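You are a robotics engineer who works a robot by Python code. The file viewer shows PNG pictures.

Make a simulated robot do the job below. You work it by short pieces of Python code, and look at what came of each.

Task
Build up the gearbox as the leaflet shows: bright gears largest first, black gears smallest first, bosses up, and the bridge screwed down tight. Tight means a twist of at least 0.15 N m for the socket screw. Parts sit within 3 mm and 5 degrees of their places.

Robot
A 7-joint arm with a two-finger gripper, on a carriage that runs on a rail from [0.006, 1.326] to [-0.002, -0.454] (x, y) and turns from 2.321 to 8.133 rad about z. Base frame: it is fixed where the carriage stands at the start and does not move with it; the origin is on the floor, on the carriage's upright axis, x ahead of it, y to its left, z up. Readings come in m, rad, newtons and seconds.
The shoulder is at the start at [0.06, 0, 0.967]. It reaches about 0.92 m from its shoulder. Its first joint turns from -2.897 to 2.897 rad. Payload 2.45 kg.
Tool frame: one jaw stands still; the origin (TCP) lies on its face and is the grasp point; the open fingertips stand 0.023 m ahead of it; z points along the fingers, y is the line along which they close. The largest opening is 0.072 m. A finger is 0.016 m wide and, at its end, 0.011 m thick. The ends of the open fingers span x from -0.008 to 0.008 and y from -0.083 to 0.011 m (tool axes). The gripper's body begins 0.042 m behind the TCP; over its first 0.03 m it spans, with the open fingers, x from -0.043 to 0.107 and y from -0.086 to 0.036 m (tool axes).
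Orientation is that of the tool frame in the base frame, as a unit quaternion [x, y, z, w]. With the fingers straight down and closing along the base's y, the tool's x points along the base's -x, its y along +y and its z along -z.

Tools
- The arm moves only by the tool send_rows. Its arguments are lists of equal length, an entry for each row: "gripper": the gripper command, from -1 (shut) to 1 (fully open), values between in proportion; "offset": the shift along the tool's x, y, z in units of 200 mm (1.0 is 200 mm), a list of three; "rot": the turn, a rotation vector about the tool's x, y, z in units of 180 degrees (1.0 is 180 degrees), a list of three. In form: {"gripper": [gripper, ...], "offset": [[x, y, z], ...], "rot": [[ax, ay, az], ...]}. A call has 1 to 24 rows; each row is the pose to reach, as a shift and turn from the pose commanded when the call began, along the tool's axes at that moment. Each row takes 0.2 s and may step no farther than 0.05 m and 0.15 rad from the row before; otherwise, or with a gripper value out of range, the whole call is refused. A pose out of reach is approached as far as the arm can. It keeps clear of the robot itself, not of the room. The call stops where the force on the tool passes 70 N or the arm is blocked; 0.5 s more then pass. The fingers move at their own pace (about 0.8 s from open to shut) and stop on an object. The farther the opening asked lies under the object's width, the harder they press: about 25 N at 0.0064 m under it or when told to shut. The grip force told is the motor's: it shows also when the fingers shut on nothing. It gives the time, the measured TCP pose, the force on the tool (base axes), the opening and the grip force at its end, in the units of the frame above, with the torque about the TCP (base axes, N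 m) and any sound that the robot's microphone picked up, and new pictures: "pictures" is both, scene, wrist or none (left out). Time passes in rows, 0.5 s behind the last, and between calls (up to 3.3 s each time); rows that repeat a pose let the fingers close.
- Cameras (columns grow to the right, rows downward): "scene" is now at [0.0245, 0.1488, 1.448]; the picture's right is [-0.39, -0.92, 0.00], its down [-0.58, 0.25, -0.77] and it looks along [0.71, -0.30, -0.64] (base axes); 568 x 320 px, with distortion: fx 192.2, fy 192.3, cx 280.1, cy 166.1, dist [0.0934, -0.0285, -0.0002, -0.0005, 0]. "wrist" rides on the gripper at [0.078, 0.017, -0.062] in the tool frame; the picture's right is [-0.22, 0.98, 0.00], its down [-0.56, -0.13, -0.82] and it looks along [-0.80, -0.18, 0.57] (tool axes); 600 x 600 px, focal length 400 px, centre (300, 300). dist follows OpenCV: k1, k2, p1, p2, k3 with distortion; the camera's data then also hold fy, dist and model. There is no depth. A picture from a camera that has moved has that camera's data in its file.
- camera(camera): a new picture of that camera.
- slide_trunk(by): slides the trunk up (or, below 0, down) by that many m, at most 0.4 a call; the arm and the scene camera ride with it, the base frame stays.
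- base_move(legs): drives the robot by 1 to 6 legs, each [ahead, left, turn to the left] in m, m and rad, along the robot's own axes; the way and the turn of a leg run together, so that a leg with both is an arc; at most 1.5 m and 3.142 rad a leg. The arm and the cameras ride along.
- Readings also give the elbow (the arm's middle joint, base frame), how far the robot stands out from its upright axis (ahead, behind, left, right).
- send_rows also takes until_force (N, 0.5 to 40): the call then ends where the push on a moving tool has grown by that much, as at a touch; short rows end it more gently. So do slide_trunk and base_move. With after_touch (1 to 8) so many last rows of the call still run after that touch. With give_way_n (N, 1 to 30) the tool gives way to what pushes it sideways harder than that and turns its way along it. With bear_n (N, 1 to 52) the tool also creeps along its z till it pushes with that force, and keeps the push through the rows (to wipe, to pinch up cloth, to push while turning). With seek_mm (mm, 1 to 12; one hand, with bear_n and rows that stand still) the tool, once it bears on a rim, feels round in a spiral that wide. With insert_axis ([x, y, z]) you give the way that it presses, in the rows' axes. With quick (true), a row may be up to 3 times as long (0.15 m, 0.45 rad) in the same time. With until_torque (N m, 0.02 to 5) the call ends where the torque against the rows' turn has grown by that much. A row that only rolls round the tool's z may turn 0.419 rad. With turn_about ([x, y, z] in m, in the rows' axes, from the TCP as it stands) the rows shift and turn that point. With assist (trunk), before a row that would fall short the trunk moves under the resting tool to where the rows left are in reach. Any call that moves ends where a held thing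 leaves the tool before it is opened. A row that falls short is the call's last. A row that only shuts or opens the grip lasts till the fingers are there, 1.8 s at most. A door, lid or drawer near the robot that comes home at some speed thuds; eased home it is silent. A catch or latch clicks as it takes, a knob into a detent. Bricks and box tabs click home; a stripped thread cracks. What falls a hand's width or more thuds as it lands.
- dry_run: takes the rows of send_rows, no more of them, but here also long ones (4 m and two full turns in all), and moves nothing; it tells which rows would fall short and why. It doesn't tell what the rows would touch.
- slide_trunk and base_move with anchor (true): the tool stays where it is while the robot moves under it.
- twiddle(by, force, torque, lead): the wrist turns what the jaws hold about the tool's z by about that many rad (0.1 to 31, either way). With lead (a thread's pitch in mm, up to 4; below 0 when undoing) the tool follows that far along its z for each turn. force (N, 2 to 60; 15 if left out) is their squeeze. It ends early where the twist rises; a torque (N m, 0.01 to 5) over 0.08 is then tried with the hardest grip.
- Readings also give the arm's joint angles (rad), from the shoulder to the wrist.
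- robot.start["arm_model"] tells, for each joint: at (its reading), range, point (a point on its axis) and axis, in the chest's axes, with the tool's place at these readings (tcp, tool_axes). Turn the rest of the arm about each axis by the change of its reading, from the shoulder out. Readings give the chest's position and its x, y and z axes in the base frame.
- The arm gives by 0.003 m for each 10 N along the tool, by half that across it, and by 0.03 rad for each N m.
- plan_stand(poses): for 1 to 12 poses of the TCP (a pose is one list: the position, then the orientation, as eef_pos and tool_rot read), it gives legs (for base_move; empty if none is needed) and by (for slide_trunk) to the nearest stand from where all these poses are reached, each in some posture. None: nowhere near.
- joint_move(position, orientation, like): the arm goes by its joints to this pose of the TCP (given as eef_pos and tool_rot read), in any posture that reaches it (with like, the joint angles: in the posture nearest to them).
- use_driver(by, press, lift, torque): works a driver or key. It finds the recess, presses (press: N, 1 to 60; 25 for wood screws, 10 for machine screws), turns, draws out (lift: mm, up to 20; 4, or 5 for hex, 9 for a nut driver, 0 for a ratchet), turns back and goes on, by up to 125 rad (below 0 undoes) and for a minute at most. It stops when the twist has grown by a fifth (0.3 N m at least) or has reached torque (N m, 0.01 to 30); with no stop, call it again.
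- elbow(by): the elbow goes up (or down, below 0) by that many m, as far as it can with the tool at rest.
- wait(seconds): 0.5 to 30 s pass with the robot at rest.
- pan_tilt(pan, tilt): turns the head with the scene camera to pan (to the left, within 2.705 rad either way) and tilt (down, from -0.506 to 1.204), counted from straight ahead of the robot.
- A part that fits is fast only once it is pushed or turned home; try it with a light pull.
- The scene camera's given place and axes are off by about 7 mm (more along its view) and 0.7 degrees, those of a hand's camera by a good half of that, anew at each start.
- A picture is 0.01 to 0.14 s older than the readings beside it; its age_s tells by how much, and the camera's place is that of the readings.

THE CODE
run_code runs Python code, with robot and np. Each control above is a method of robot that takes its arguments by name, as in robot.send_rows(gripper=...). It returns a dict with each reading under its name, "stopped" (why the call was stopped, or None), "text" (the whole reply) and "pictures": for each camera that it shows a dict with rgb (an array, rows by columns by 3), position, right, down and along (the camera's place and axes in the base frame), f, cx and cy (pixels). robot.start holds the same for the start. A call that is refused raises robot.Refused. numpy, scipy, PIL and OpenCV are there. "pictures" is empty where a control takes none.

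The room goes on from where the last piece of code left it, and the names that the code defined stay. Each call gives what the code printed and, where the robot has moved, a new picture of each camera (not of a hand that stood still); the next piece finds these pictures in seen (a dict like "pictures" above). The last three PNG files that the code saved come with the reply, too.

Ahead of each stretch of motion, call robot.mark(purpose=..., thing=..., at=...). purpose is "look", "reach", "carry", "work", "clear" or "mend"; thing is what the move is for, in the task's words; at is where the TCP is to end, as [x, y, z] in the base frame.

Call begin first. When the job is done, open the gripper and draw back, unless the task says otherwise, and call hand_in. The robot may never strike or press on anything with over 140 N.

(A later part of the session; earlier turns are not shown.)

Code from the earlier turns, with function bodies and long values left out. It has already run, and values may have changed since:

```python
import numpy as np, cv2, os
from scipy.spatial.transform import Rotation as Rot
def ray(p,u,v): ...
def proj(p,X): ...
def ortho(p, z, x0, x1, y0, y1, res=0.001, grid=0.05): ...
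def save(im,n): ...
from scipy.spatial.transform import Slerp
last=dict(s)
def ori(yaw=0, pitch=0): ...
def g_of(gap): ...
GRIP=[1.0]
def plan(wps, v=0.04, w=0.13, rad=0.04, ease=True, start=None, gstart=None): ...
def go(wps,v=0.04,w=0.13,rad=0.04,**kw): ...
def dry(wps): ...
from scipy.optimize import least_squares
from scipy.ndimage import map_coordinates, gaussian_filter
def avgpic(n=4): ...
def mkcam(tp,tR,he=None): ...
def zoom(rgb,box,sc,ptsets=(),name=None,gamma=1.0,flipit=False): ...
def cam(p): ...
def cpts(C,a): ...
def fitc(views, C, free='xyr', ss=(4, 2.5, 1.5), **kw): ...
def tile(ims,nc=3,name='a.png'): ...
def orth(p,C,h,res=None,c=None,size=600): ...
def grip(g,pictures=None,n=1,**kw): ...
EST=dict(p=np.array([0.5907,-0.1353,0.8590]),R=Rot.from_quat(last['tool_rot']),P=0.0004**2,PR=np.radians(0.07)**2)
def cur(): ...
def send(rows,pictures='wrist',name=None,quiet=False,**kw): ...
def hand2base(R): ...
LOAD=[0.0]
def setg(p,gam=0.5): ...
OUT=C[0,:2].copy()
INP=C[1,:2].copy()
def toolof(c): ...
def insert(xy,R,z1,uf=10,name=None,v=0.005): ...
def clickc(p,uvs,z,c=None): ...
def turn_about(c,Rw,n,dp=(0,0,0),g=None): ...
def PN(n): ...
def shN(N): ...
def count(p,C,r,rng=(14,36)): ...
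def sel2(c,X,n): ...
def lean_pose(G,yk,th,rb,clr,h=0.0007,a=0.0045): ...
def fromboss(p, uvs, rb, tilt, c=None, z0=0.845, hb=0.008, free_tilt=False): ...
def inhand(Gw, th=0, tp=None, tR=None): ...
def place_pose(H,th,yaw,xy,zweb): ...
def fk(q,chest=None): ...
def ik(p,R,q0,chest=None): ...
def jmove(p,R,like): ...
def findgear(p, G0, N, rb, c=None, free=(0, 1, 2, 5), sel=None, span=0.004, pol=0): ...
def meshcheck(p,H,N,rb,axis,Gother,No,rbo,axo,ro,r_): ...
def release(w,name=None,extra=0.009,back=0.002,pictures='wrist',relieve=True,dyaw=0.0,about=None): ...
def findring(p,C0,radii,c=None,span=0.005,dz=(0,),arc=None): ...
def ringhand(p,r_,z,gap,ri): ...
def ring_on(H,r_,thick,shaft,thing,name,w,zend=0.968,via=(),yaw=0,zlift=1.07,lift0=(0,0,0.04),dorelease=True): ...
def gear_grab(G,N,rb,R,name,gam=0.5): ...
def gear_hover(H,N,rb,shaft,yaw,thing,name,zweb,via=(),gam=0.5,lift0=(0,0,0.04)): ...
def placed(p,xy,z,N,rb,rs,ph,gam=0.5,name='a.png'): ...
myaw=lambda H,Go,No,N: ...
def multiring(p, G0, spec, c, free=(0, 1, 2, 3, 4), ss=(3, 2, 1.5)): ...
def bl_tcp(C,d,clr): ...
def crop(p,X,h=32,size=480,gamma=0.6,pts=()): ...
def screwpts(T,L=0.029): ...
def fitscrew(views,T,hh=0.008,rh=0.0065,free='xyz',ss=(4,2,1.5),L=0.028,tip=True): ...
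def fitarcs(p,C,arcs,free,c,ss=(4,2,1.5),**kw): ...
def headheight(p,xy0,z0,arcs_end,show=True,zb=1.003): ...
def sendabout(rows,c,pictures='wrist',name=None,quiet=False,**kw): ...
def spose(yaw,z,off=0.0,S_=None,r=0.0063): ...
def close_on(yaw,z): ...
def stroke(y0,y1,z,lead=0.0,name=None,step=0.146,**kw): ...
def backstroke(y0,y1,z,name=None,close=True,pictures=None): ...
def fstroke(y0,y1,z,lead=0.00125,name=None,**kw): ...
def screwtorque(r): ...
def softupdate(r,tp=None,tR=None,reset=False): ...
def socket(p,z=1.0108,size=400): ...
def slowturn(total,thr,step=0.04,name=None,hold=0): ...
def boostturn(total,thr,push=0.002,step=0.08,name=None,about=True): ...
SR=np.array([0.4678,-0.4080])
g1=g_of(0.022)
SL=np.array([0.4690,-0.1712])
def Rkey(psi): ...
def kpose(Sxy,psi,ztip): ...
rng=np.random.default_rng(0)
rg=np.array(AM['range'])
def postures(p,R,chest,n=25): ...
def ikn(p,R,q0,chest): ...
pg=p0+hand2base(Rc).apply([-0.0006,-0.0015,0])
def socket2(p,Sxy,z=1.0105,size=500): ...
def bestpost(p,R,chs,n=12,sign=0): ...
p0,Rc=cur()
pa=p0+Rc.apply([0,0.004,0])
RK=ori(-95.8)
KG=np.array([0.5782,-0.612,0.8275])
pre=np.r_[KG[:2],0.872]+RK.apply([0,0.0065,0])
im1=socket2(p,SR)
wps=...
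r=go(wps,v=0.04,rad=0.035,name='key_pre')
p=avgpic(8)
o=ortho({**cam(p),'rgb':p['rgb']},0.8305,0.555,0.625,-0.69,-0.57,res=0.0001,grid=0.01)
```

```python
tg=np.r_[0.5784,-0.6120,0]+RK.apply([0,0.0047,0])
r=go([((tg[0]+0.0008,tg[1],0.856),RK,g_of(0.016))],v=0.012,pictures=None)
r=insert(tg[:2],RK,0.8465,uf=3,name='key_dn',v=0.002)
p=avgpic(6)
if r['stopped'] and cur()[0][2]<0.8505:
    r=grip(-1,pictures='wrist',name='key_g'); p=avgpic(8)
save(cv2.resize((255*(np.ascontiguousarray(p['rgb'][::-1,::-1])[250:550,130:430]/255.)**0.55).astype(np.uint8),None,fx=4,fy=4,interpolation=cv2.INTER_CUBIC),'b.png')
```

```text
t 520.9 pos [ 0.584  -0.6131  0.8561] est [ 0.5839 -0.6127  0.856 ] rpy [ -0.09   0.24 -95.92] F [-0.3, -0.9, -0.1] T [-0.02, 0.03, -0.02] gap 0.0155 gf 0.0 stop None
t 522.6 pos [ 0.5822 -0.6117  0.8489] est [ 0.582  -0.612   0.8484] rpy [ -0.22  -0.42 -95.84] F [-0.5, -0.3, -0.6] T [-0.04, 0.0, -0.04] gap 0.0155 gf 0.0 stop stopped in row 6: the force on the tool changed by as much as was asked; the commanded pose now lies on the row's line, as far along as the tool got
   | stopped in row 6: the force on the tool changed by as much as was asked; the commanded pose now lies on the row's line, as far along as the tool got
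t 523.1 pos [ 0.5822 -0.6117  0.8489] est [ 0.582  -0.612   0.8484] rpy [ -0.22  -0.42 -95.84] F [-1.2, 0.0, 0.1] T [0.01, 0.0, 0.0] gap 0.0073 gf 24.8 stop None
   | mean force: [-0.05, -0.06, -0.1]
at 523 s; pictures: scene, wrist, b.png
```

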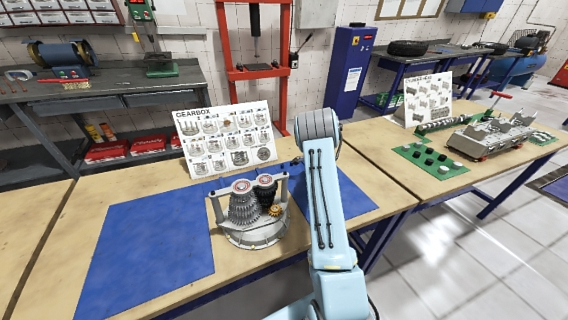

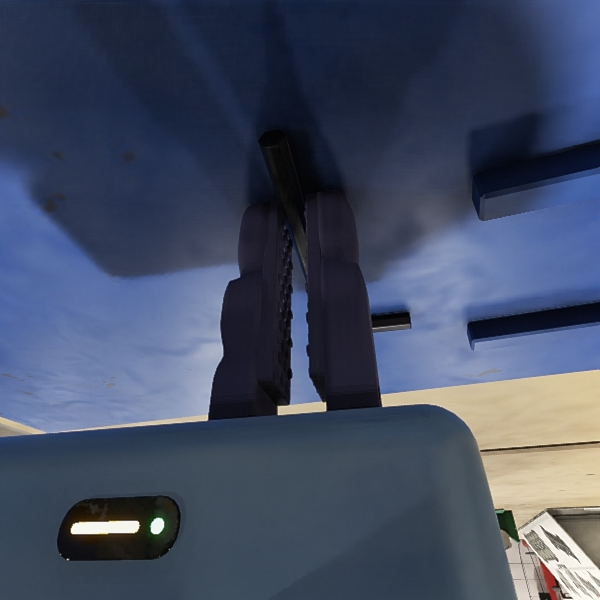

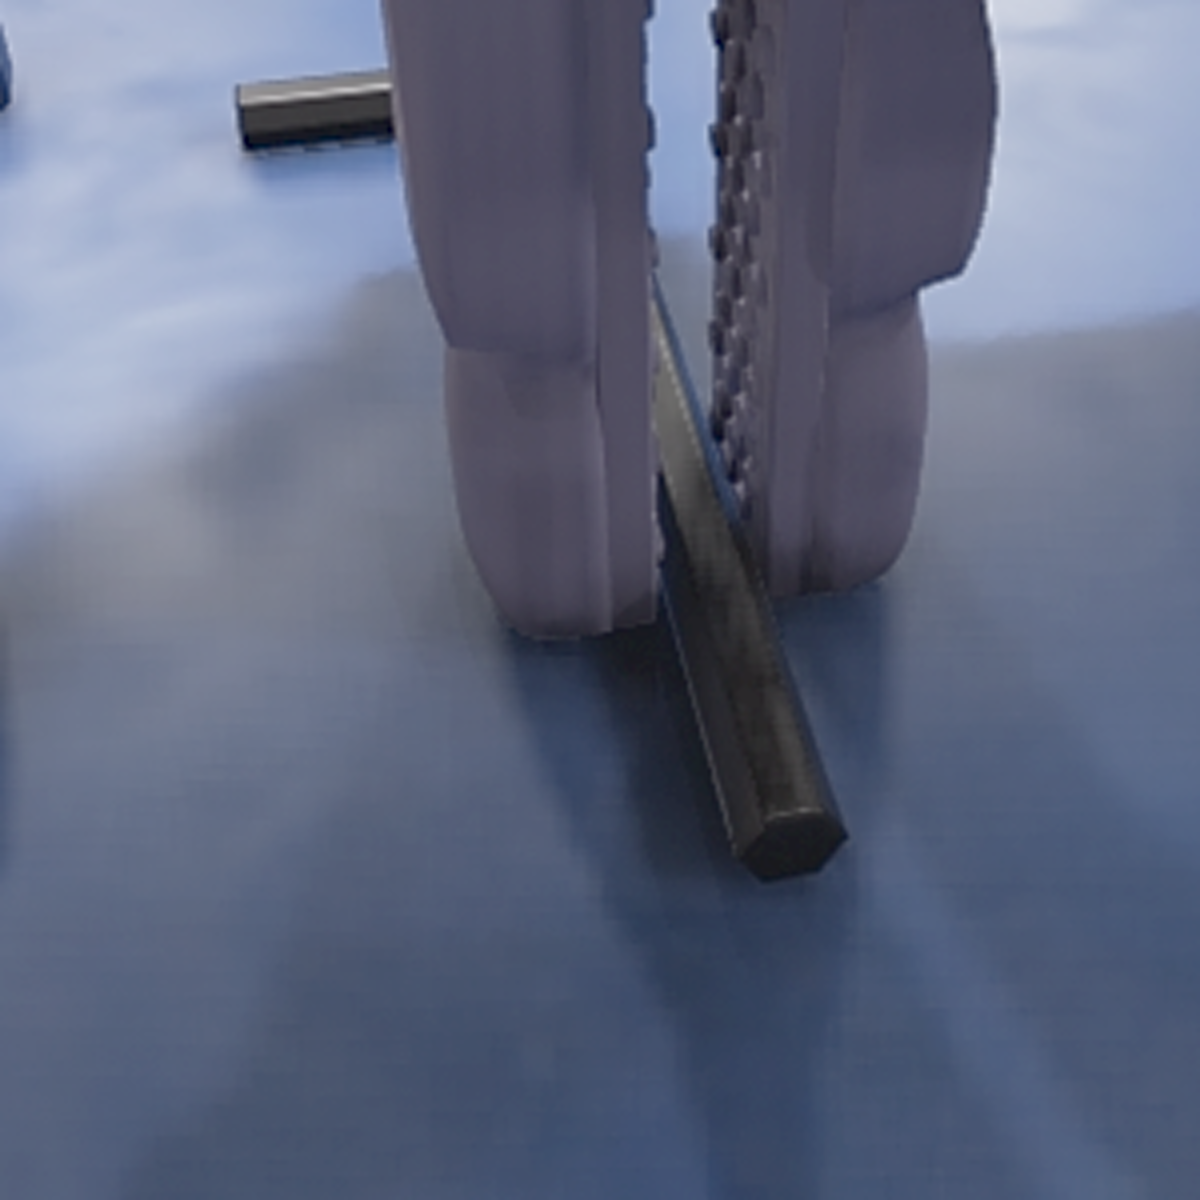

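```python
tc=mkcam(np.zeros(3),Rot.identity())   # camera in tool axes
LL,LS,RH=0.0905,0.033,0.003464
hexa=np.array([[np.cos(t),np.sin(t)] for t in np.radians(np.arange(6)*60)])*RH
def keyX(K,P): return K[:3]+Rot.from_rotvec(K[3:6]).apply(P)
def keyedges(K,c=None,LL=LL,LS=LS):
    c=c or tc; segs=[]
    # long leg: corners in the key's plane (y), short leg: corners along x
    for leg,(t0,t1) in(('L',(0.072,LL-0.001)),('S',(0.019,LS-0.001))):
        def P(t,h): return np.array([t,h[0],h[1]]) if leg=='L' else np.array([h[0],t,h[1]])
        a_,b_=proj(c,keyX(K,[P(t0,[0,0]),P(t1,[0,0])])); n=np.array([b_[1]-a_[1],a_[0]-b_[0]]); n/=np.linalg.norm(n)
        d=[(proj(c,keyX(K,P((t0+t1)/2,h)))[0]-a_)@n for h in hexa]
        for i in(np.argmin(d),np.argmax(d)): segs.append((P(t0,hexa[i]),P(t1,hexa[i]),leg))
    return segs
def keypts(K):
    P=[]
    for h in hexa:
        P+=[[t,h[0],h[1]] for t in np.linspace(0.008,LL,12)]+[[h[0],t,h[1]] for t in np.linspace(0.008,LS,6)]
    return keyX(K,np.array(P))
def showkey(p,K,c=None,extra=(),gamma=0.55):
    c=c or tc; ims=[]
    for X,h in((keyX(K,[0,LS-0.004,0]),32),(keyX(K,[LL-0.012,0,0]),60)):
        m=proj(c,X)[0].round().astype(int)
        ends=np.array([[hx[0],LS,hx[1]] for hx in hexa]+[[hx[0],LS-0.008,hx[1]] for hx in hexa]+[[LL,hx[0],hx[1]] for hx in hexa]+[[LL-0.012,hx[0],hx[1]] for hx in hexa])
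        ims.append(cv2.resize(zoom(p['rgb'],(m[0]-h,m[1]-h,m[0]+h,m[1]+h),700/(2*h),[(proj(c,keyX(K,ends)),(255,0,0))]+[(e,(0,255,0)) for e in extra],gamma=gamma,flipit=True),(700,700)))
    return ims
K=np.array([-0.0618,-0.0035,0.0209,0,0,0])
p=PN('key_g'); tile(showkey(p,K),2,'a.png')
Rt=Rot.from_quat(p['tq']); print('mat plane in tool',Rt.inv().apply([0,0,-1]), p['tp'])
```

```text
mat plane in tool [0.0073 0.0039 1.    ] [ 0.582  -0.612   0.8484]
at 523 s; pictures: a.png
```

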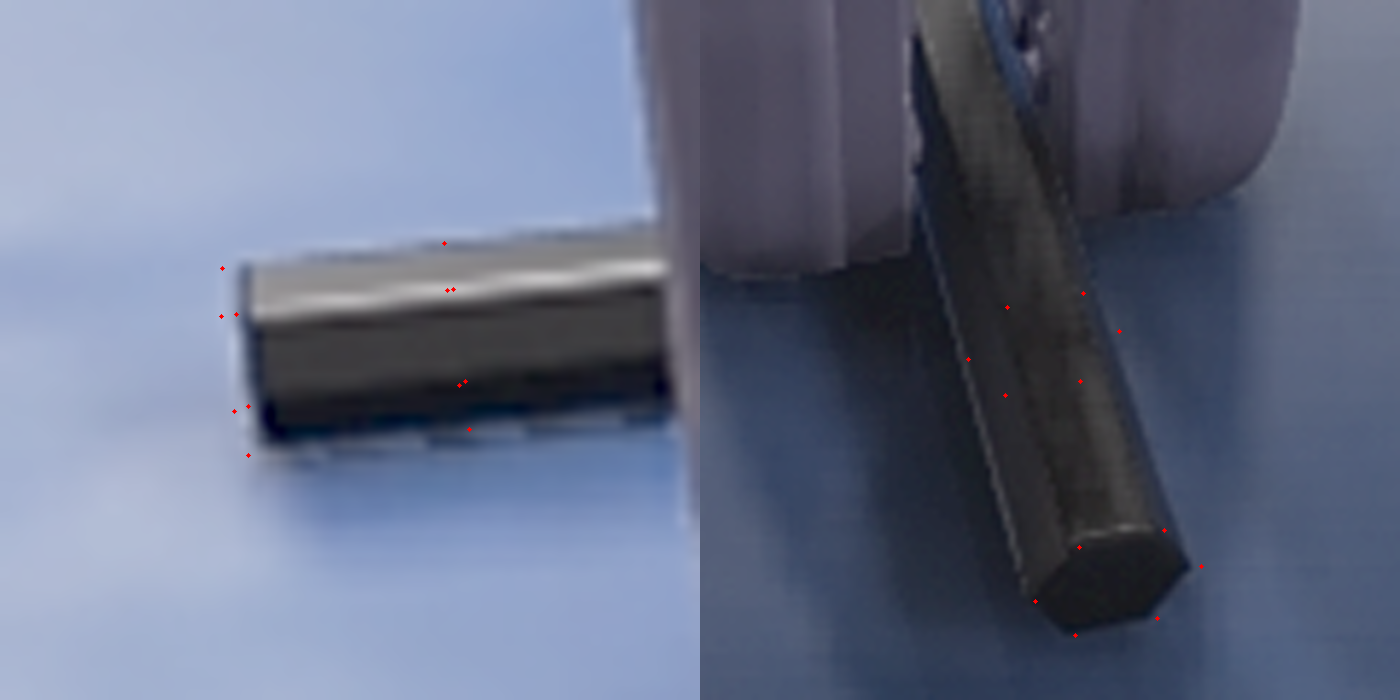

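```python
LS=0.0323; LL=0.0903; K=np.array([-0.0625,-0.0033,0.0212,0,0.005,0]); KT=keyX(K,[0,LS,0]); print(KT)
KEYHOME=(EST['true'].copy(),EST['R'])
p0,Rc=cur(); PH,RHv=kpose(SR,85,1.030); print(PH)
sl=Slerp([0,1],Rot.concatenate([Rc,RHv]))
wps=[(p0+[0,0,0.05],Rc),((0.565,-0.56,1.01),sl(0.55)),((0.535,-0.455,1.075),sl(0.97)),(PH+[0,0,0.008],RHv),(PH,RHv)]
rows=plan(wps,v=0.035,w=0.13,rad=0.04); print(len(rows))
sub=rows[1::2]+[rows[-1]]
extra=[kpose(SR,ps_,1.007) for ps_ in(85,70,55,45)]
dry([(a_,b_) for a_,b_,_ in sub]+extra)
q=np.array(last['joint angles']); chs=np.array(last['chest position'])
for a_,b_,_ in sub:
    q,e=ik(a_,b_,q,chs); P=fk(q,chs)[2]; print(a_.round(3),'tip',(a_+b_.apply(KT)).round(3),q.round(2),round(e,4),'elbow',P[3].round(2),'wrist',P[5].round(2))
```

```text
[-0.0625  0.029   0.0212]
[ 0.5282 -0.4346  1.059 ]
20
every row is in reach
[ 0.581 -0.608  0.902] tip [ 0.603 -0.673  0.88 ] [ 0.26  0.77 -0.36  1.45 -0.02  1.14  0.67] 0.0 elbow [ 0.35 -0.43  1.24] wrist [ 0.58 -0.61  1.08]
[ 0.578 -0.6    0.924] tip [ 0.587 -0.663  0.89 ] [ 0.3   0.81 -0.35  1.3  -0.11  1.52  0.67] 0.0 elbow [ 0.36 -0.45  1.22] wrist [ 0.6  -0.63  1.1 ]
[ 0.575 -0.589  0.948] tip [ 0.57  -0.647  0.904] [ 0.35  0.85 -0.32  1.18 -0.2   1.88  0.66] 0.0 elbow [ 0.36 -0.46  1.21] wrist [ 0.61 -0.65  1.11]
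[ 0.571 -0.578  0.972] tip [ 0.553 -0.626  0.922] [ 0.41  0.88 -0.27  1.08 -0.31  2.21  0.65] 0.0 elbow [ 0.36 -0.48  1.2 ] wrist [ 0.62 -0.67  1.12]
[ 0.567 -0.565  0.995] tip [ 0.536 -0.602  0.941] [ 0.47  0.9  -0.18  1.03 -0.42  2.5   0.66] 0.0 elbow [ 0.36 -0.5   1.19] wrist [ 0.62 -0.69  1.12]
[ 0.561 -0.546  1.016] tip [ 0.519 -0.569  0.963] [ 0.52  0.88 -0.11  1.08 -0.45  2.68  0.72] 0.0 elbow [ 0.35 -0.51  1.2 ] wrist [ 0.61 -0.69  1.11]
[ 0.553 -0.517  1.036] tip [ 0.501 -0.525  0.986] [ 0.5   0.82 -0.15  1.22 -0.35  2.78  0.78] 0.0 elbow [ 0.34 -0.5   1.22] wrist [ 0.59 -0.68  1.1 ]
[ 0.544 -0.488  1.055] tip [ 0.487 -0.48   1.012] [ 0.44  0.76 -0.22  1.4  -0.22  2.86  0.83] 0.0 elbow [ 0.33 -0.48  1.24] wrist [ 0.56 -0.66  1.09]
[ 0.537 -0.462  1.068] tip [ 0.477 -0.441  1.035] [ 0.4   0.71 -0.27  1.58 -0.04  2.86  0.95] 0.0 elbow [ 0.32 -0.46  1.25] wrist [ 0.53 -0.64  1.08]
[ 0.528 -0.435  1.059] tip [ 0.468 -0.408  1.03 ] [ 0.31  0.69 -0.35  1.72  0.05  2.85  0.94] 0.0 elbow [ 0.33 -0.44  1.26] wrist [ 0.51 -0.62  1.06]
[ 0.528 -0.435  1.059] tip [ 0.468 -0.408  1.03 ] [ 0.31  0.69 -0.35  1.72  0.05  2.85  0.94] 0.0 elbow [ 0.33 -0.44  1.26] wrist [ 0.51 -0.62  1.06]
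at 523 s; pictures: scene, wrist
```

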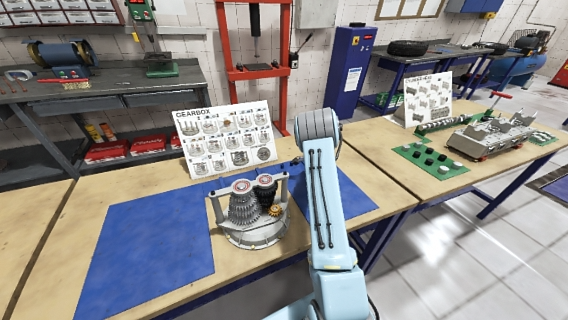

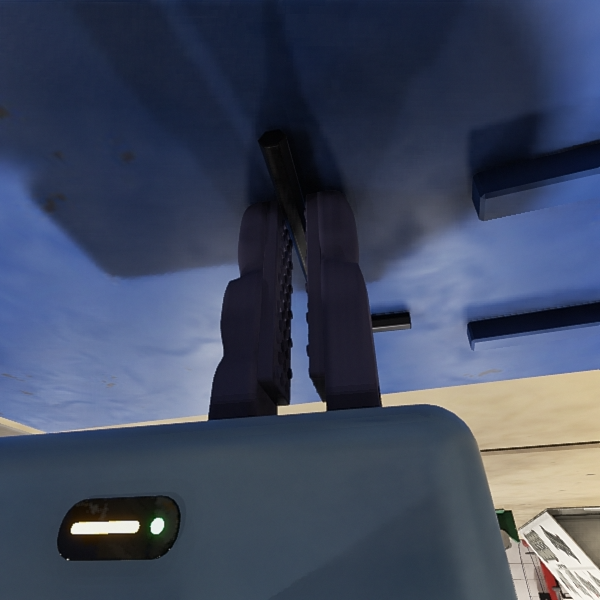

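```python
LOAD[0]=0.27
robot.mark(purpose='carry',thing='hex key',at=[float(PH[0]),float(PH[1]),1.036])
r=send(rows+[rows[-1]]*2,name='kr_h'); p=avgpic(8); print(r['joint angles'],r['elbow'],(Rot.from_quat(r['tool_rot'])*RHv.inv()).as_rotvec(degrees=True))
tile(showkey(p,K),2,'a.png')
save(cv2.resize(np.ascontiguousarray(np.rot90(p['rgb'],-1)),None,fx=2,fy=2,interpolation=cv2.INTER_CUBIC),'b.png')
```

```text
t 527.8 pos [ 0.5275 -0.4352  1.0601] est [ 0.5274 -0.4353  1.0595] rpy [-90.08  -0.08 174.89] F [0.2, -0.5, -0.8] T [-0.04, 0.01, -0.01] gap 0.0073 gf 24.8 stop None
   | mean force: [-0.13, -0.04, 0.27]
[0.506, 0.661, -0.065, 1.716, 0.281, 2.475, 1.306] [0.3015, -0.4766, 1.2654] [ 0.0845  0.0774 -0.1058]
at 528 s; pictures: scene, wrist, a.png, b.png
```

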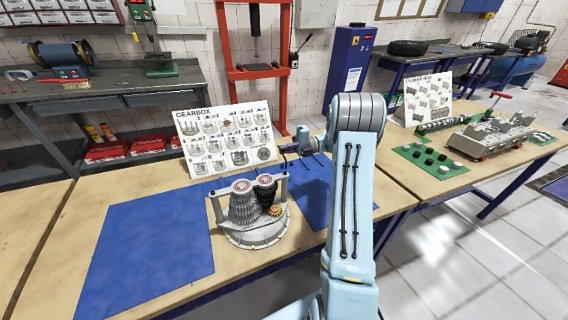

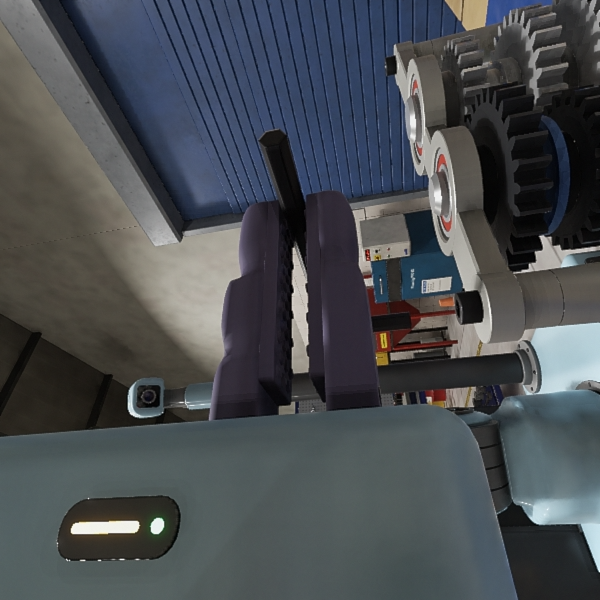

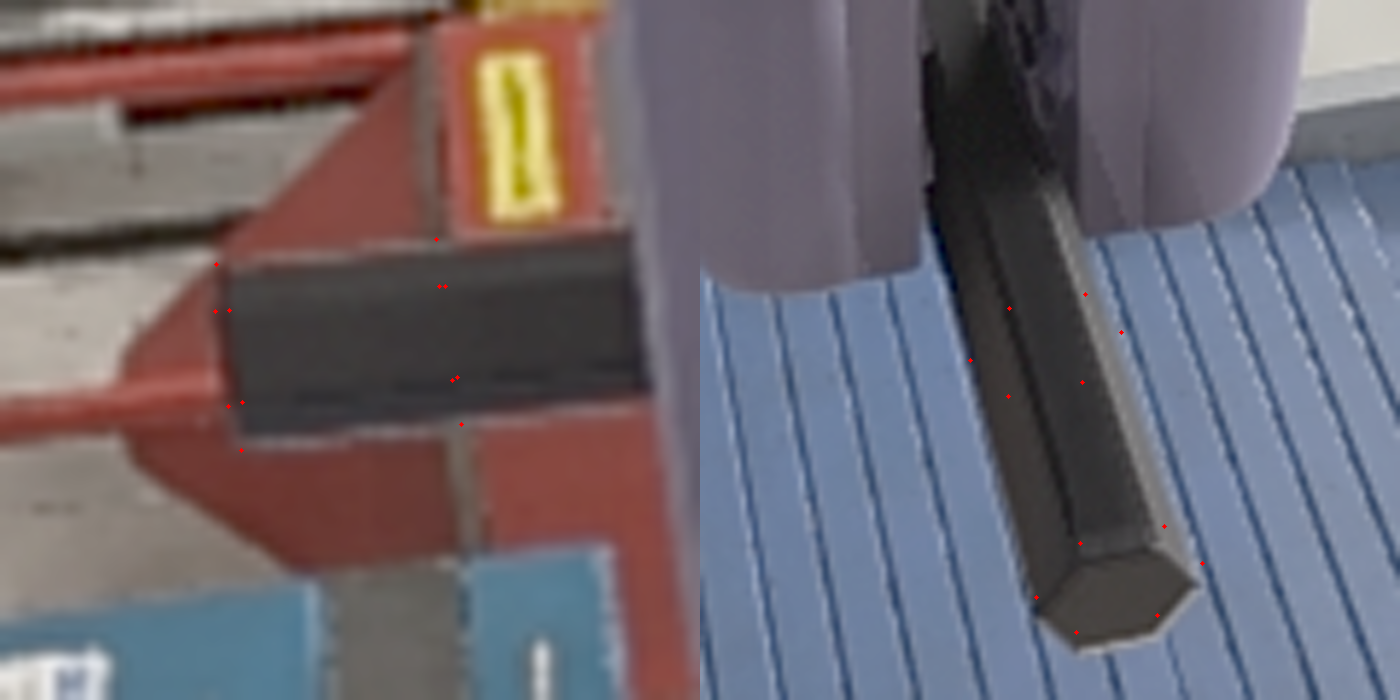

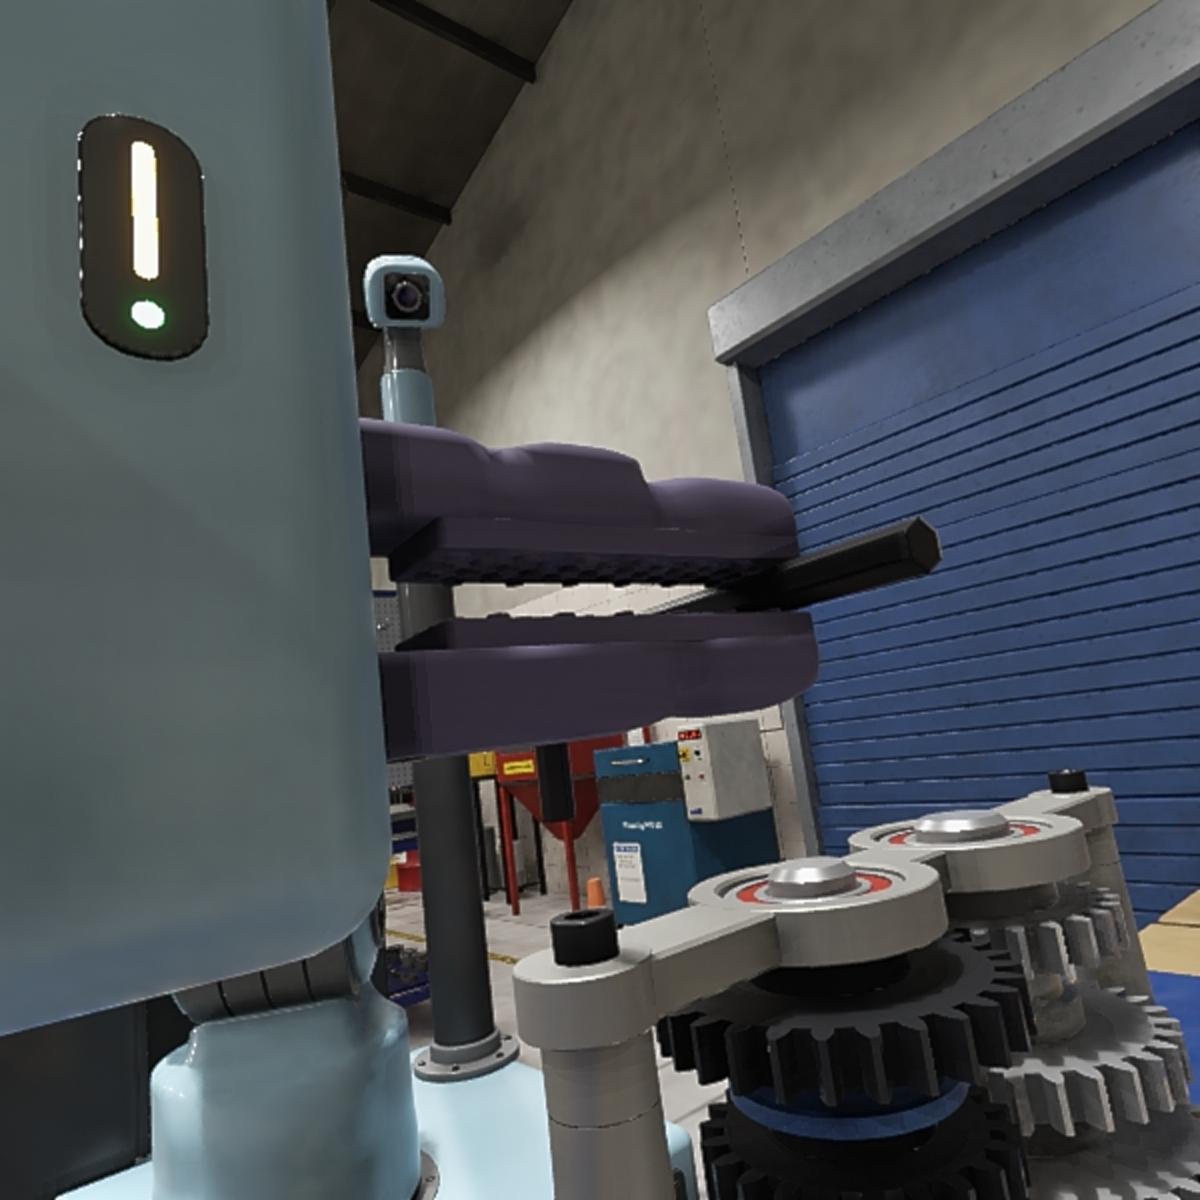

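```python
def sil(C,z0,z1,c,n=8):
    # silhouette lines of an upright cylinder
    d=np.r_[c['position'][:2]-C[:2]]; D=np.linalg.norm(d); a0=np.arctan2(d[1],d[0]); da=np.arccos(C[2]/D)
    return [np.c_[np.full(n,C[0]+C[2]*np.cos(a0+s_*da)),np.full(n,C[1]+C[2]*np.sin(a0+s_*da)),np.linspace(z0,z1,n)] for s_ in(-1,1)]
def sideview(p,X,h,pts,c=None,size=700,gamma=0.6,extra=()):
    c=c or cam(p); m=proj(c,X)[0].round().astype(int); big=cv2.copyMakeBorder(p['rgb'],400,400,400,400,cv2.BORDER_CONSTANT)
    im=zoom(big,(m[0]+400-h,m[1]+400-h,m[0]+400+h,m[1]+400+h),size/(2*h),[(proj(c,P)+400,(255,0,0)) for P in pts]+[(e+400,(0,255,0)) for e in extra if len(e)],gamma=gamma)
    return np.ascontiguousarray(np.rot90(cv2.resize(im,(size,size)),-1))
a=np.arange(40)*2*np.pi/40
SRm=np.array([0.4681,-0.4081]); SLm=np.array([0.4690,-0.1711])
def gearboxpts():
    return [np.vstack([cpts(np.r_[s_,1.0107,0.0065],a),cpts(np.r_[s_,1.003,0.0065],a),cpts(np.r_[s_,1.003,0.0139],a),cpts(np.r_[s_,0.9907,0.0139],a)]) for s_ in(SRm,SLm)]+[np.vstack([cpts(np.r_[INP[:2],1.0071,0.0086],a),cpts(np.r_[INP[:2],1.003,0.0306],a),cpts(np.r_[OUT[:2],1.0071,0.0115],a),cpts(np.r_[OUT[:2],1.003,0.0336],a)])]
p=PN('kr_h'); c=cam(p); tp,tR=toolof(c); G=gearboxpts()
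kp=[tp+tR.apply(keyX(K,np.array([[hx[0],LS,hx[1]] for hx in hexa])))]
tile([sideview(p,np.r_[SRm,1.013],62,G+kp),sideview(p,np.r_[INP[:2],1.003],70,G),sideview(p,np.r_[OUT[:2]+[0,0.03],1.003],72,G)],3,'a.png')
print('tip',tp+tR.apply(KT))
```

```text
tip [ 0.467  -0.4086  1.0307]
at 528 s; pictures: none, as the robot has not moved
```

```python
tile([sideview(p,np.r_[SRm,1.013],62,G+kp,size=640),sideview(p,np.r_[INP[:2],1.003],70,G,size=640),sideview(p,np.r_[OUT[:2]+[0,0.03],1.003],72,G,size=640)],3,'ov.png')
import os; print(os.getcwd(),os.path.getsize('ov.png'))
```

```text
/workdir/runs/start0 786939
at 528 s; pictures: ov.png
```

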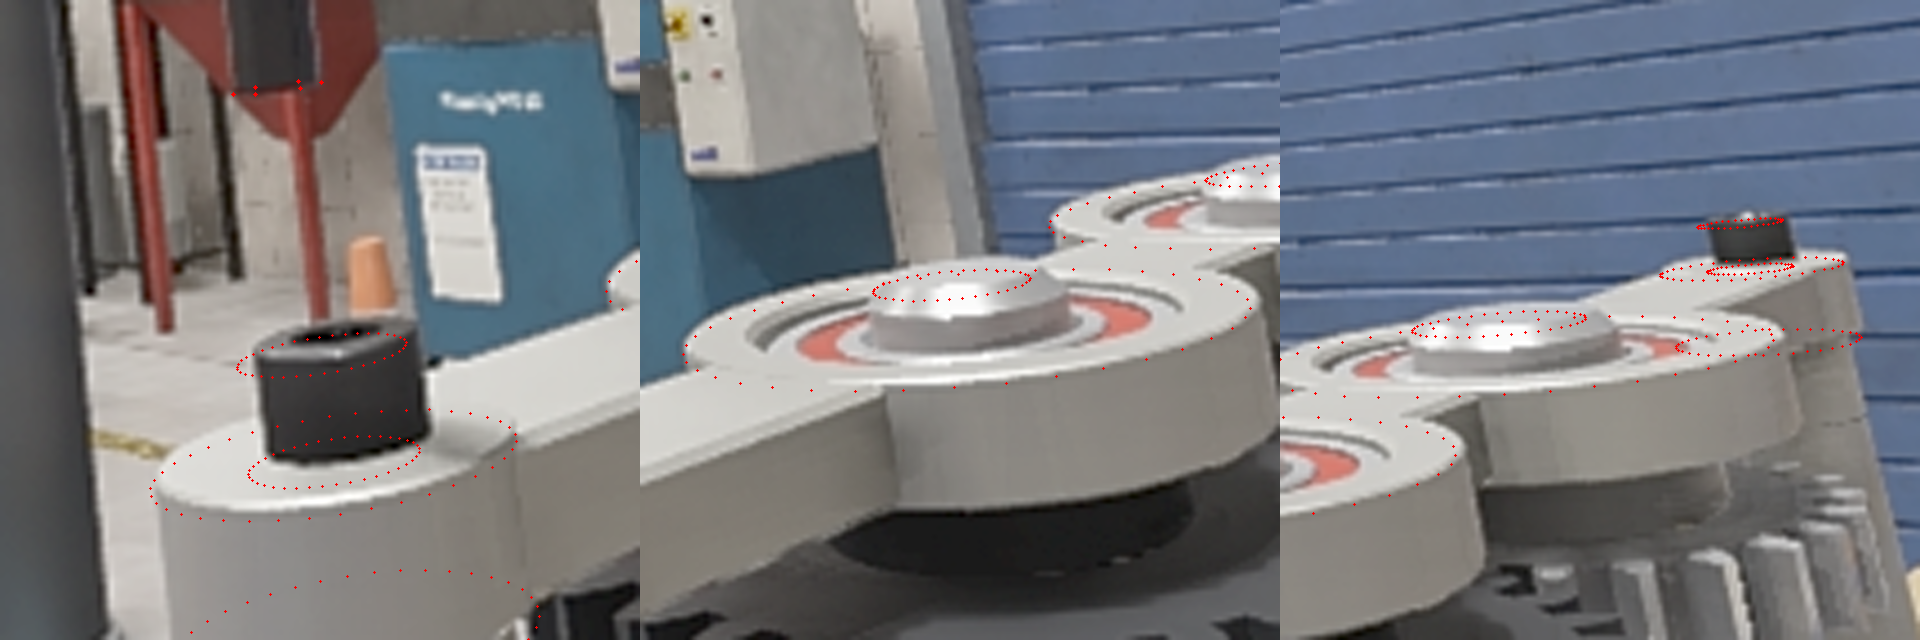

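```python
def lineedges(p,c,P,s=4,minG=3):
    q=proj(c,P); t=q[-1]-q[0]; t/=np.linalg.norm(t); nr=np.array([t[1],-t[0]]); ts=np.arange(-s-1,s+1.01,0.25); out=[]
    for qq in q:
        if not(4<qq[0]<595 and 4<qq[1]<595): continue
        Q=qq+ts[:,None]*nr; pr=np.stack([map_coordinates(p['_g'][k],[Q[:,1],Q[:,0]],order=1,mode='nearest') for k in range(3)])
        g=pr[:,4:]-pr[:,:-4]; tcn=ts[2:-2]; mag=np.linalg.norm(g,axis=0)/1.73; k=np.argmax(mag*np.exp(-0.5*(tcn/(0.9*s))**2))
        while 0<k<len(mag)-1 and max(mag[k-1],mag[k+1])>mag[k]: k+=1 if mag[k+1]>mag[k-1] else -1
        if k in(0,len(mag)-1) or mag[k]<minG: continue
        out.append(qq+(tcn[k]+0.125*(mag[k-1]-mag[k+1])/(mag[k-1]-2*mag[k]+mag[k+1]-1e-9))*nr)
    return np.array(out).reshape(-1,2)
def azims(p,c,C,z0,z1,sides=(0,1),s=3):
    # azimuth (seen from the camera) of each silhouette of an upright cylinder
    L=sil(np.array(C),z0,z1,c); out=[]; E=[]
    for i in sides:
        e=lineedges(p,c,L[i],s); E.append(e)
        if len(e)<3: out.append(np.nan); continue
        d=np.array([ray(c,u,v)[1] for u,v in e]); out.append(np.median(np.arctan2(d[:,1],d[:,0])))
    return out,E
def cylpos(p,c,C,z0,z1,s=3):
    az,E=azims(p,c,C,z0,z1,s=s); d=np.array(C[:2])-c['position'][:2]; D=np.linalg.norm(d); a0=np.arctan2(d[1],d[0])
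    w=lambda x:(x+np.pi)%(2*np.pi)-np.pi
    mid=(w(az[0]-a0)+w(az[1]-a0))/2; half=abs(w(az[0]-az[1]))/2
    return a0+mid,mid*D,np.sin(half)*D,D,E
p=PN('kr_h'); setg(p,0.8); c=cam(p); c=dict(c); c['position']=c['position']+[0,0,-0.00115]; EE=[]; obs=[]
for nm,C,z0,z1 in(('headR',[*SRm,0.0065],1.005,1.0095),('postR',[*SRm,0.011],0.975,0.988),('shaftI',[*INP[:2],0.0115],1.0025,1.0038),('shaftO',[*OUT[:2],0.0144],1.0025,1.0038),('headL',[*SLm,0.0065],1.005,1.0095)):
    az,lat,rr,D,E=cylpos(p,c,C,z0,z1); EE+=E; obs.append((np.array(C[:2]),az,D)); print(nm,'az %.2f left %.2f mm r %.2f mm D %.3f'%(np.degrees(az),lat*1000,rr*1000,D))
tp,tR=toolof(cam(p)); tipb=tp+tR.apply(KT)+[0,0,-0.00115]
az,lat,rr,D,E=cylpos(p,c,[*tipb[:2],0.0033],tipb[2]+0.001,tipb[2]+0.012); EE+=E; print('key az %.2f left %.2f mm r %.2f D %.3f'%(np.degrees(az),lat*1000,rr*1000,D))
tile([sideview(p,np.r_[SRm,1.005],90,[],c=c,extra=EE,size=800),sideview(p,np.r_[OUT[:2]+[0,-0.02],1.003],110,[],c=c,extra=EE,size=800)],2,'ov.png')
```

```text
headR az nan left nan mm r nan mm D 0.166
postR az nan left nan mm r nan mm D 0.166
shaftI az 128.13 left -0.55 mm r 11.72 mm D 0.218
shaftO az 118.30 left -0.54 mm r 14.84 mm D 0.283
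headL az 111.60 left -1.07 mm r 6.15 mm D 0.361
key az 144.35 left -0.02 mm r 3.17 D 0.167
at 528 s; pictures: ov.png
```

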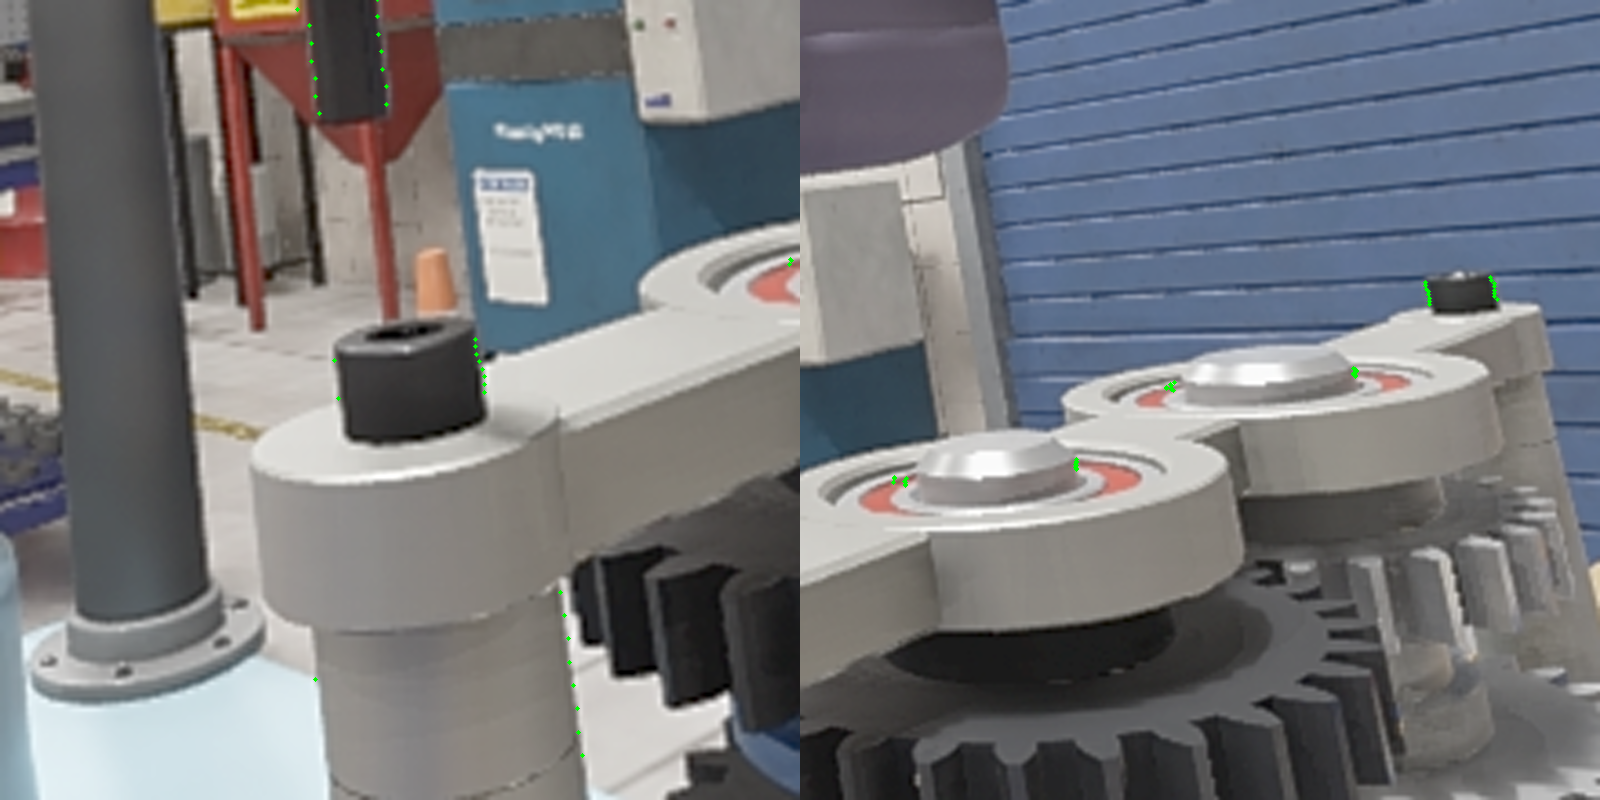

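```python
def relocate(p,items,d0=(0,0),dz=-0.00115,show=None,syaw=0.12,sk=0.0009):
    c=dict(cam(p)); c['position']=c['position']+[0,0,dz]; setg(p,0.8); obs=[]; EE=[]
    for nm,C,z0,z1,sg in items:
        Cs=[C[0]+d0[0],C[1]+d0[1],C[2]]; az,lat,rr,D,E=cylpos(p,c,Cs,z0,z1); EE+=E
        print('  ',nm,'left %.2f mm r %.2f (%.2f) D %.3f'%(lat*1000,rr*1000,C[2]*1000,D))
        if np.isfinite(az): obs.append((np.array(C[:2]),az,D,sg))
    def f(x):
        o=[]
        for C,az,D,sg in obs:
            d=C+x[:2]-c['position'][:2]; o.append(((np.arctan2(d[1],d[0])-az-x[2]+np.pi)%(2*np.pi)-np.pi)*D/sg)
        return np.r_[o,x[2]/np.radians(syaw),x[:2]/sk]
    so=least_squares(f,[0,0,0],x_scale=0.001); cov=np.linalg.inv(so.jac.T@so.jac)
    print('shift',(so.x[:2]*1000).round(2),'yaw %.2f'%np.degrees(so.x[2]),'sd',np.sqrt(np.linalg.eigvalsh(cov[:2,:2]))*1000,'res',so.fun.round(1))
    C,az,D,sg=obs[0]; d=C+so.x[:2]-c['position'][:2]; pos=c['position'][:2]+np.linalg.norm(d)*np.array([np.cos(az),np.sin(az)])
    return pos,c,EE
itemsR=[('headR',[*SRm,0.0065],1.005,1.0095,0.0001),('postR',[*SRm,0.011],0.975,0.988,0.0003),('headL',[*SLm,0.0065],1.005,1.0095,0.0004)]
posR,c,EE=relocate(p,itemsR,d0=(0.0005,0.0008)); print('socket',posR,'tip',tipb)
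# rings as full circles on the bridge top
for nm,C in(('IN',[*INP[:2],1.0031,0.0306]),('OUT',[*OUT[:2],1.0031,0.0336])):
    Cf,E,q=fitarcs(p,[C[0]+0.0005,C[1]+0.0008,C[2],C[3]],[(60,120),(240,300)],'xyz',c,ss=(3,2,1.5),minG=3); EE.append(E); print(nm,((Cf-C)*1000).round(2),q)
tile([sideview(p,np.r_[SRm,1.005],90,[],c=c,extra=EE,size=800),sideview(p,np.r_[OUT[:2]+[0,-0.03],1.003],120,[],c=c,extra=EE,size=800)],2,'ov.png')
```

```text
headR left -0.30 mm r 6.32 (6.50) D 0.166
   postR left -0.29 mm r 10.84 (11.00) D 0.166
   headL left -0.35 mm r 6.17 (6.50) D 0.361
shift [0.57 0.95] yaw 0.04 sd [0.2464 0.7177] res [ 0.1  0.  -0.1  0.4  0.6  1.1]
socket [ 0.4687 -0.407 ] tip [ 0.467  -0.4086  1.0295]
IN [ 1.84 -1.34  0.01  0.  ] (24, 0.15)
OUT [ 2.41 -2.79  0.1   0.  ] (24, 0.14)
at 528 s; pictures: ov.png
```

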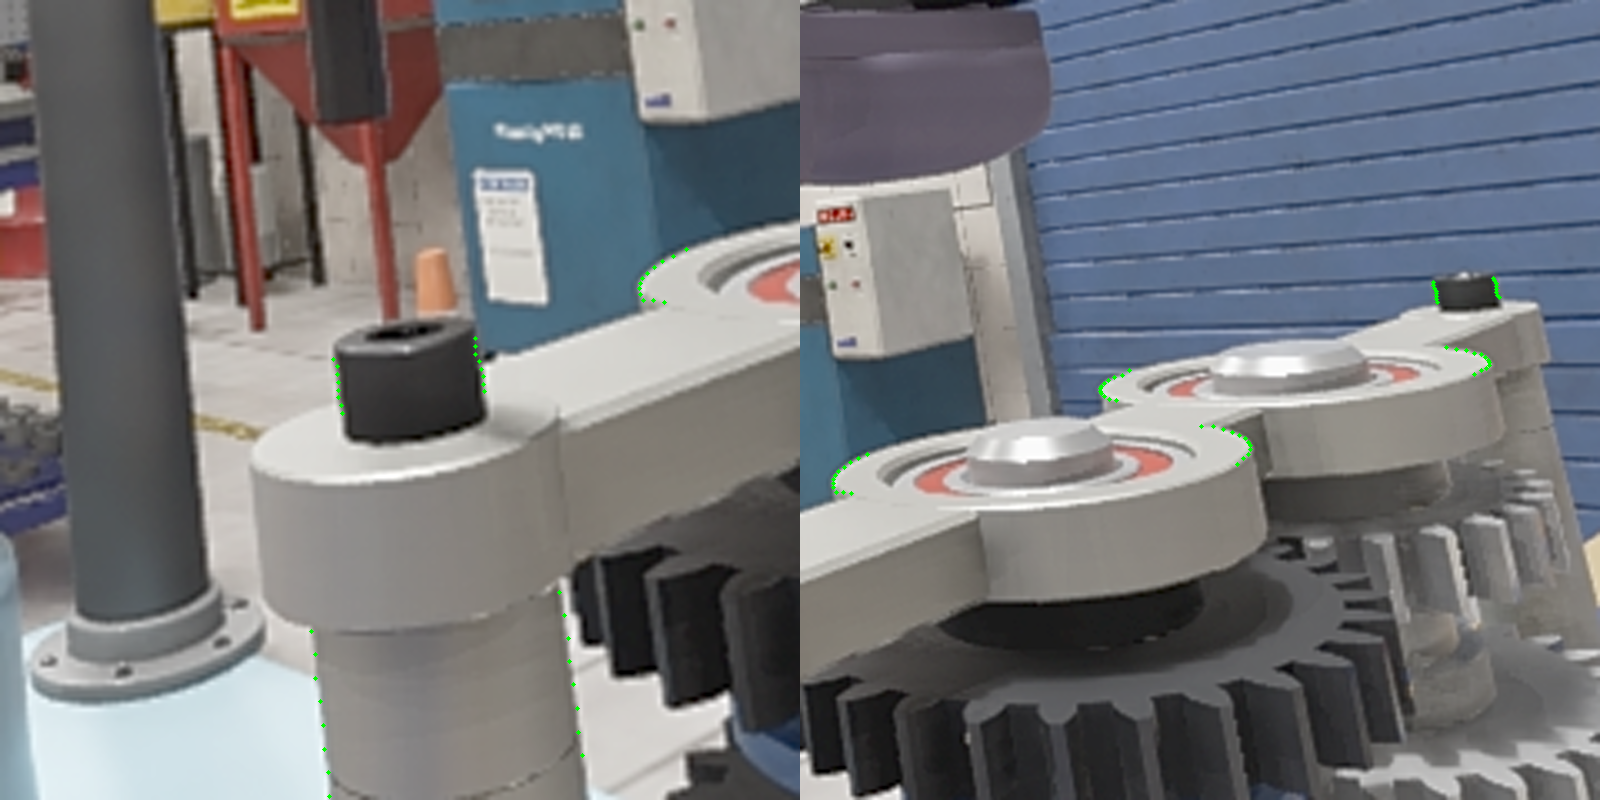

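```python
def vinsert(dxy,dz,uf,name,v=0.003,R=None):
    p0,Rc=cur(); R=R or Rc; xy=p0[:2]+dxy
    rows=plan([(np.r_[xy,p0[2]-min(0.005,dz/2)],R),(np.r_[xy,p0[2]-dz],R)],v=v,ease=False,rad=0.002)
    return send(rows+[rows[-1]],until_force=uf,name=name)
def keyview(p,Sxy,h=45,size=800,extra=()):
    c=cam(p); tp,tR=toolof(c); kp=[tp+tR.apply(keyX(K,np.array([[hx[0],LS,hx[1]] for hx in hexa])))]
    return sideview(p,np.r_[Sxy,1.014],h,kp,size=size,gamma=0.55,extra=extra)
p0,Rc=cur(); tip0=p0+Rc.apply(KT); Pn,Rn=kpose(posR,85,tip0[2])
robot.mark(purpose='work',thing='hex key in the socket screw',at=[float(Pn[0]),float(Pn[1]),1.037])
r=vinsert(Pn[:2]-p0[:2],tip0[2]-1.0065,2.5,'kr_in',R=Rn); p=avgpic(8)
print('tip',EST['true']+EST['R'].apply(KT),r['joint angles'])
tile([keyview(p,posR,size=700)]+showkey(p,K)[1:],2,'ov.png')
```

```text
t 530.1 pos [ 0.5306 -0.4343  1.0414] est [ 0.5301 -0.4343  1.0403] rpy [-89.92   0.08 174.89] F [-0.1, 0.2, -0.2] T [-0.01, -0.03, 0.0] gap 0.0073 gf 24.8 stop stopped in row 9: the force on the tool changed by as much as was asked; the commanded pose now lies on the row's line, as far along as the tool got
   | stopped in row 9: the force on the tool changed by as much as was asked; the commanded pose now lies on the row's line, as far along as the tool got
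tip [ 0.4698 -0.4077  1.0112] [0.496, 0.693, -0.072, 1.724, 0.297, 2.449, 1.285]
at 530 s; pictures: scene, wrist, ov.png
```

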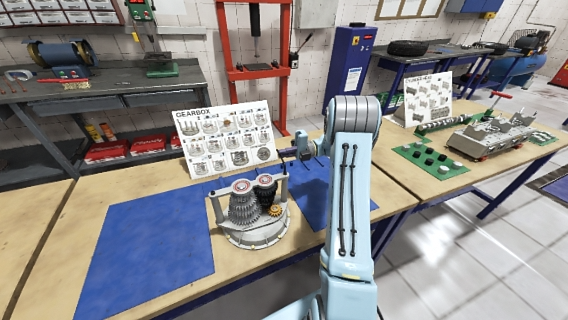

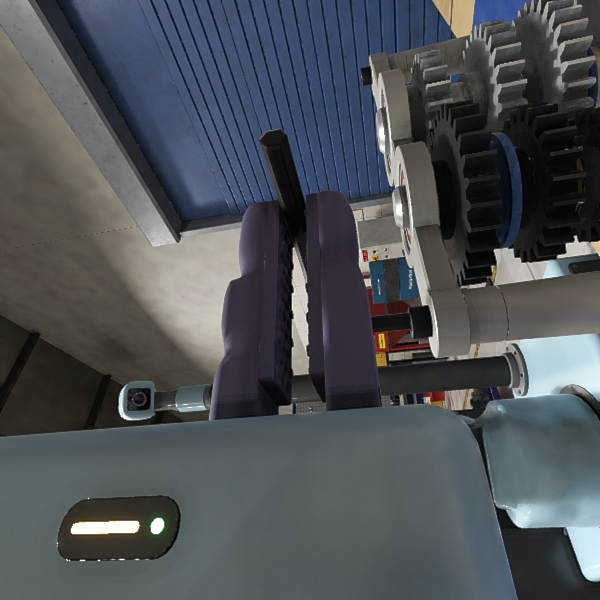

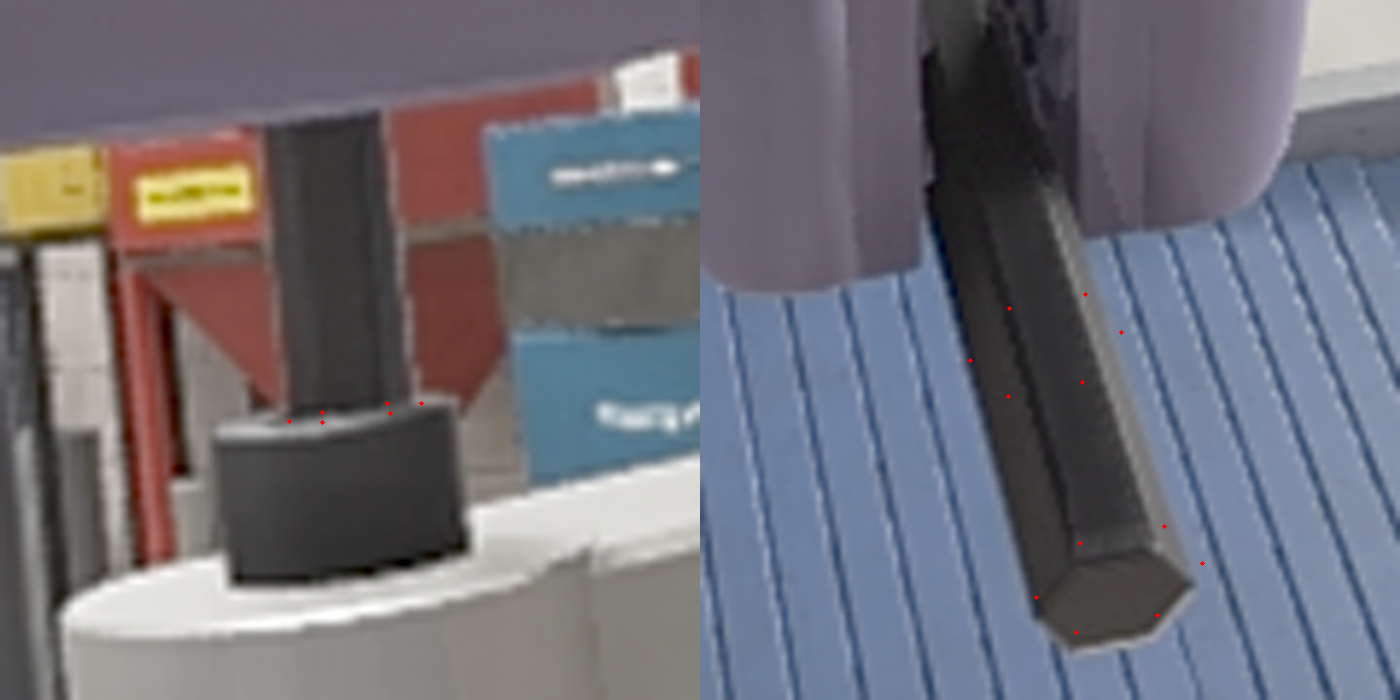

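```python
def tipoffset(p,items,d0,dz):
    pos,c,EE=relocate(p,items,d0=d0,dz=dz); tp,tR=toolof(cam(p)); tb=tp+tR.apply(KT)+[0,0,dz]
    zlo=max(tb[2]+0.001,1.0125); az,lat,rr,D,E=cylpos(p,c,[*tb[:2],0.0033],zlo,zlo+0.010); u=np.array([np.cos(az),np.sin(az)]); tk=c['position'][:2]+D*u
    d=pos-tk; print('key left %.2f r %.2f | socket-tip: right %.2f away %.2f mm'%(lat*1000,rr*1000,1000*d@[u[1],-u[0]],1000*d@u),'base',(d*1000).round(2))
    return d,u,c,EE+E
p=PN('kr_in'); d,u,c,EE=tipoffset(p,itemsR,(0.0008,0.0005),-0.0006)
tile([sideview(p,np.r_[SRm,1.008],60,gearboxpts(),c=c,extra=EE,size=800),sideview(p,np.r_[OUT[:2]+[0,0.0],1.003],110,gearboxpts(),c=c,extra=EE,size=800)],2,'ov.png')
print(p['tp'],p['tp_raw'],PN('kr_h')['tp'],PN('kr_h')['tp_raw'])
```

```text
headR left 0.84 mm r 6.35 (6.50) D 0.168
   postR left 0.13 mm r 11.63 (11.00) D 0.168
   headL left 0.08 mm r 6.22 (6.50) D 0.361
shift [ 0.41 -0.39] yaw 0.07 sd [0.2473 0.7125] res [-0.8  2.1  0.5  0.5  0.5 -0.4]
key left 0.12 r 3.14 | socket-tip: right -1.13 away 0.57 mm base [-1.12 -0.59]
[ 0.5301 -0.4343  1.0403] [ 0.5306 -0.4343  1.0414] [ 0.5274 -0.4353  1.0595] [ 0.5275 -0.4352  1.0601]
at 530 s; pictures: ov.png
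```

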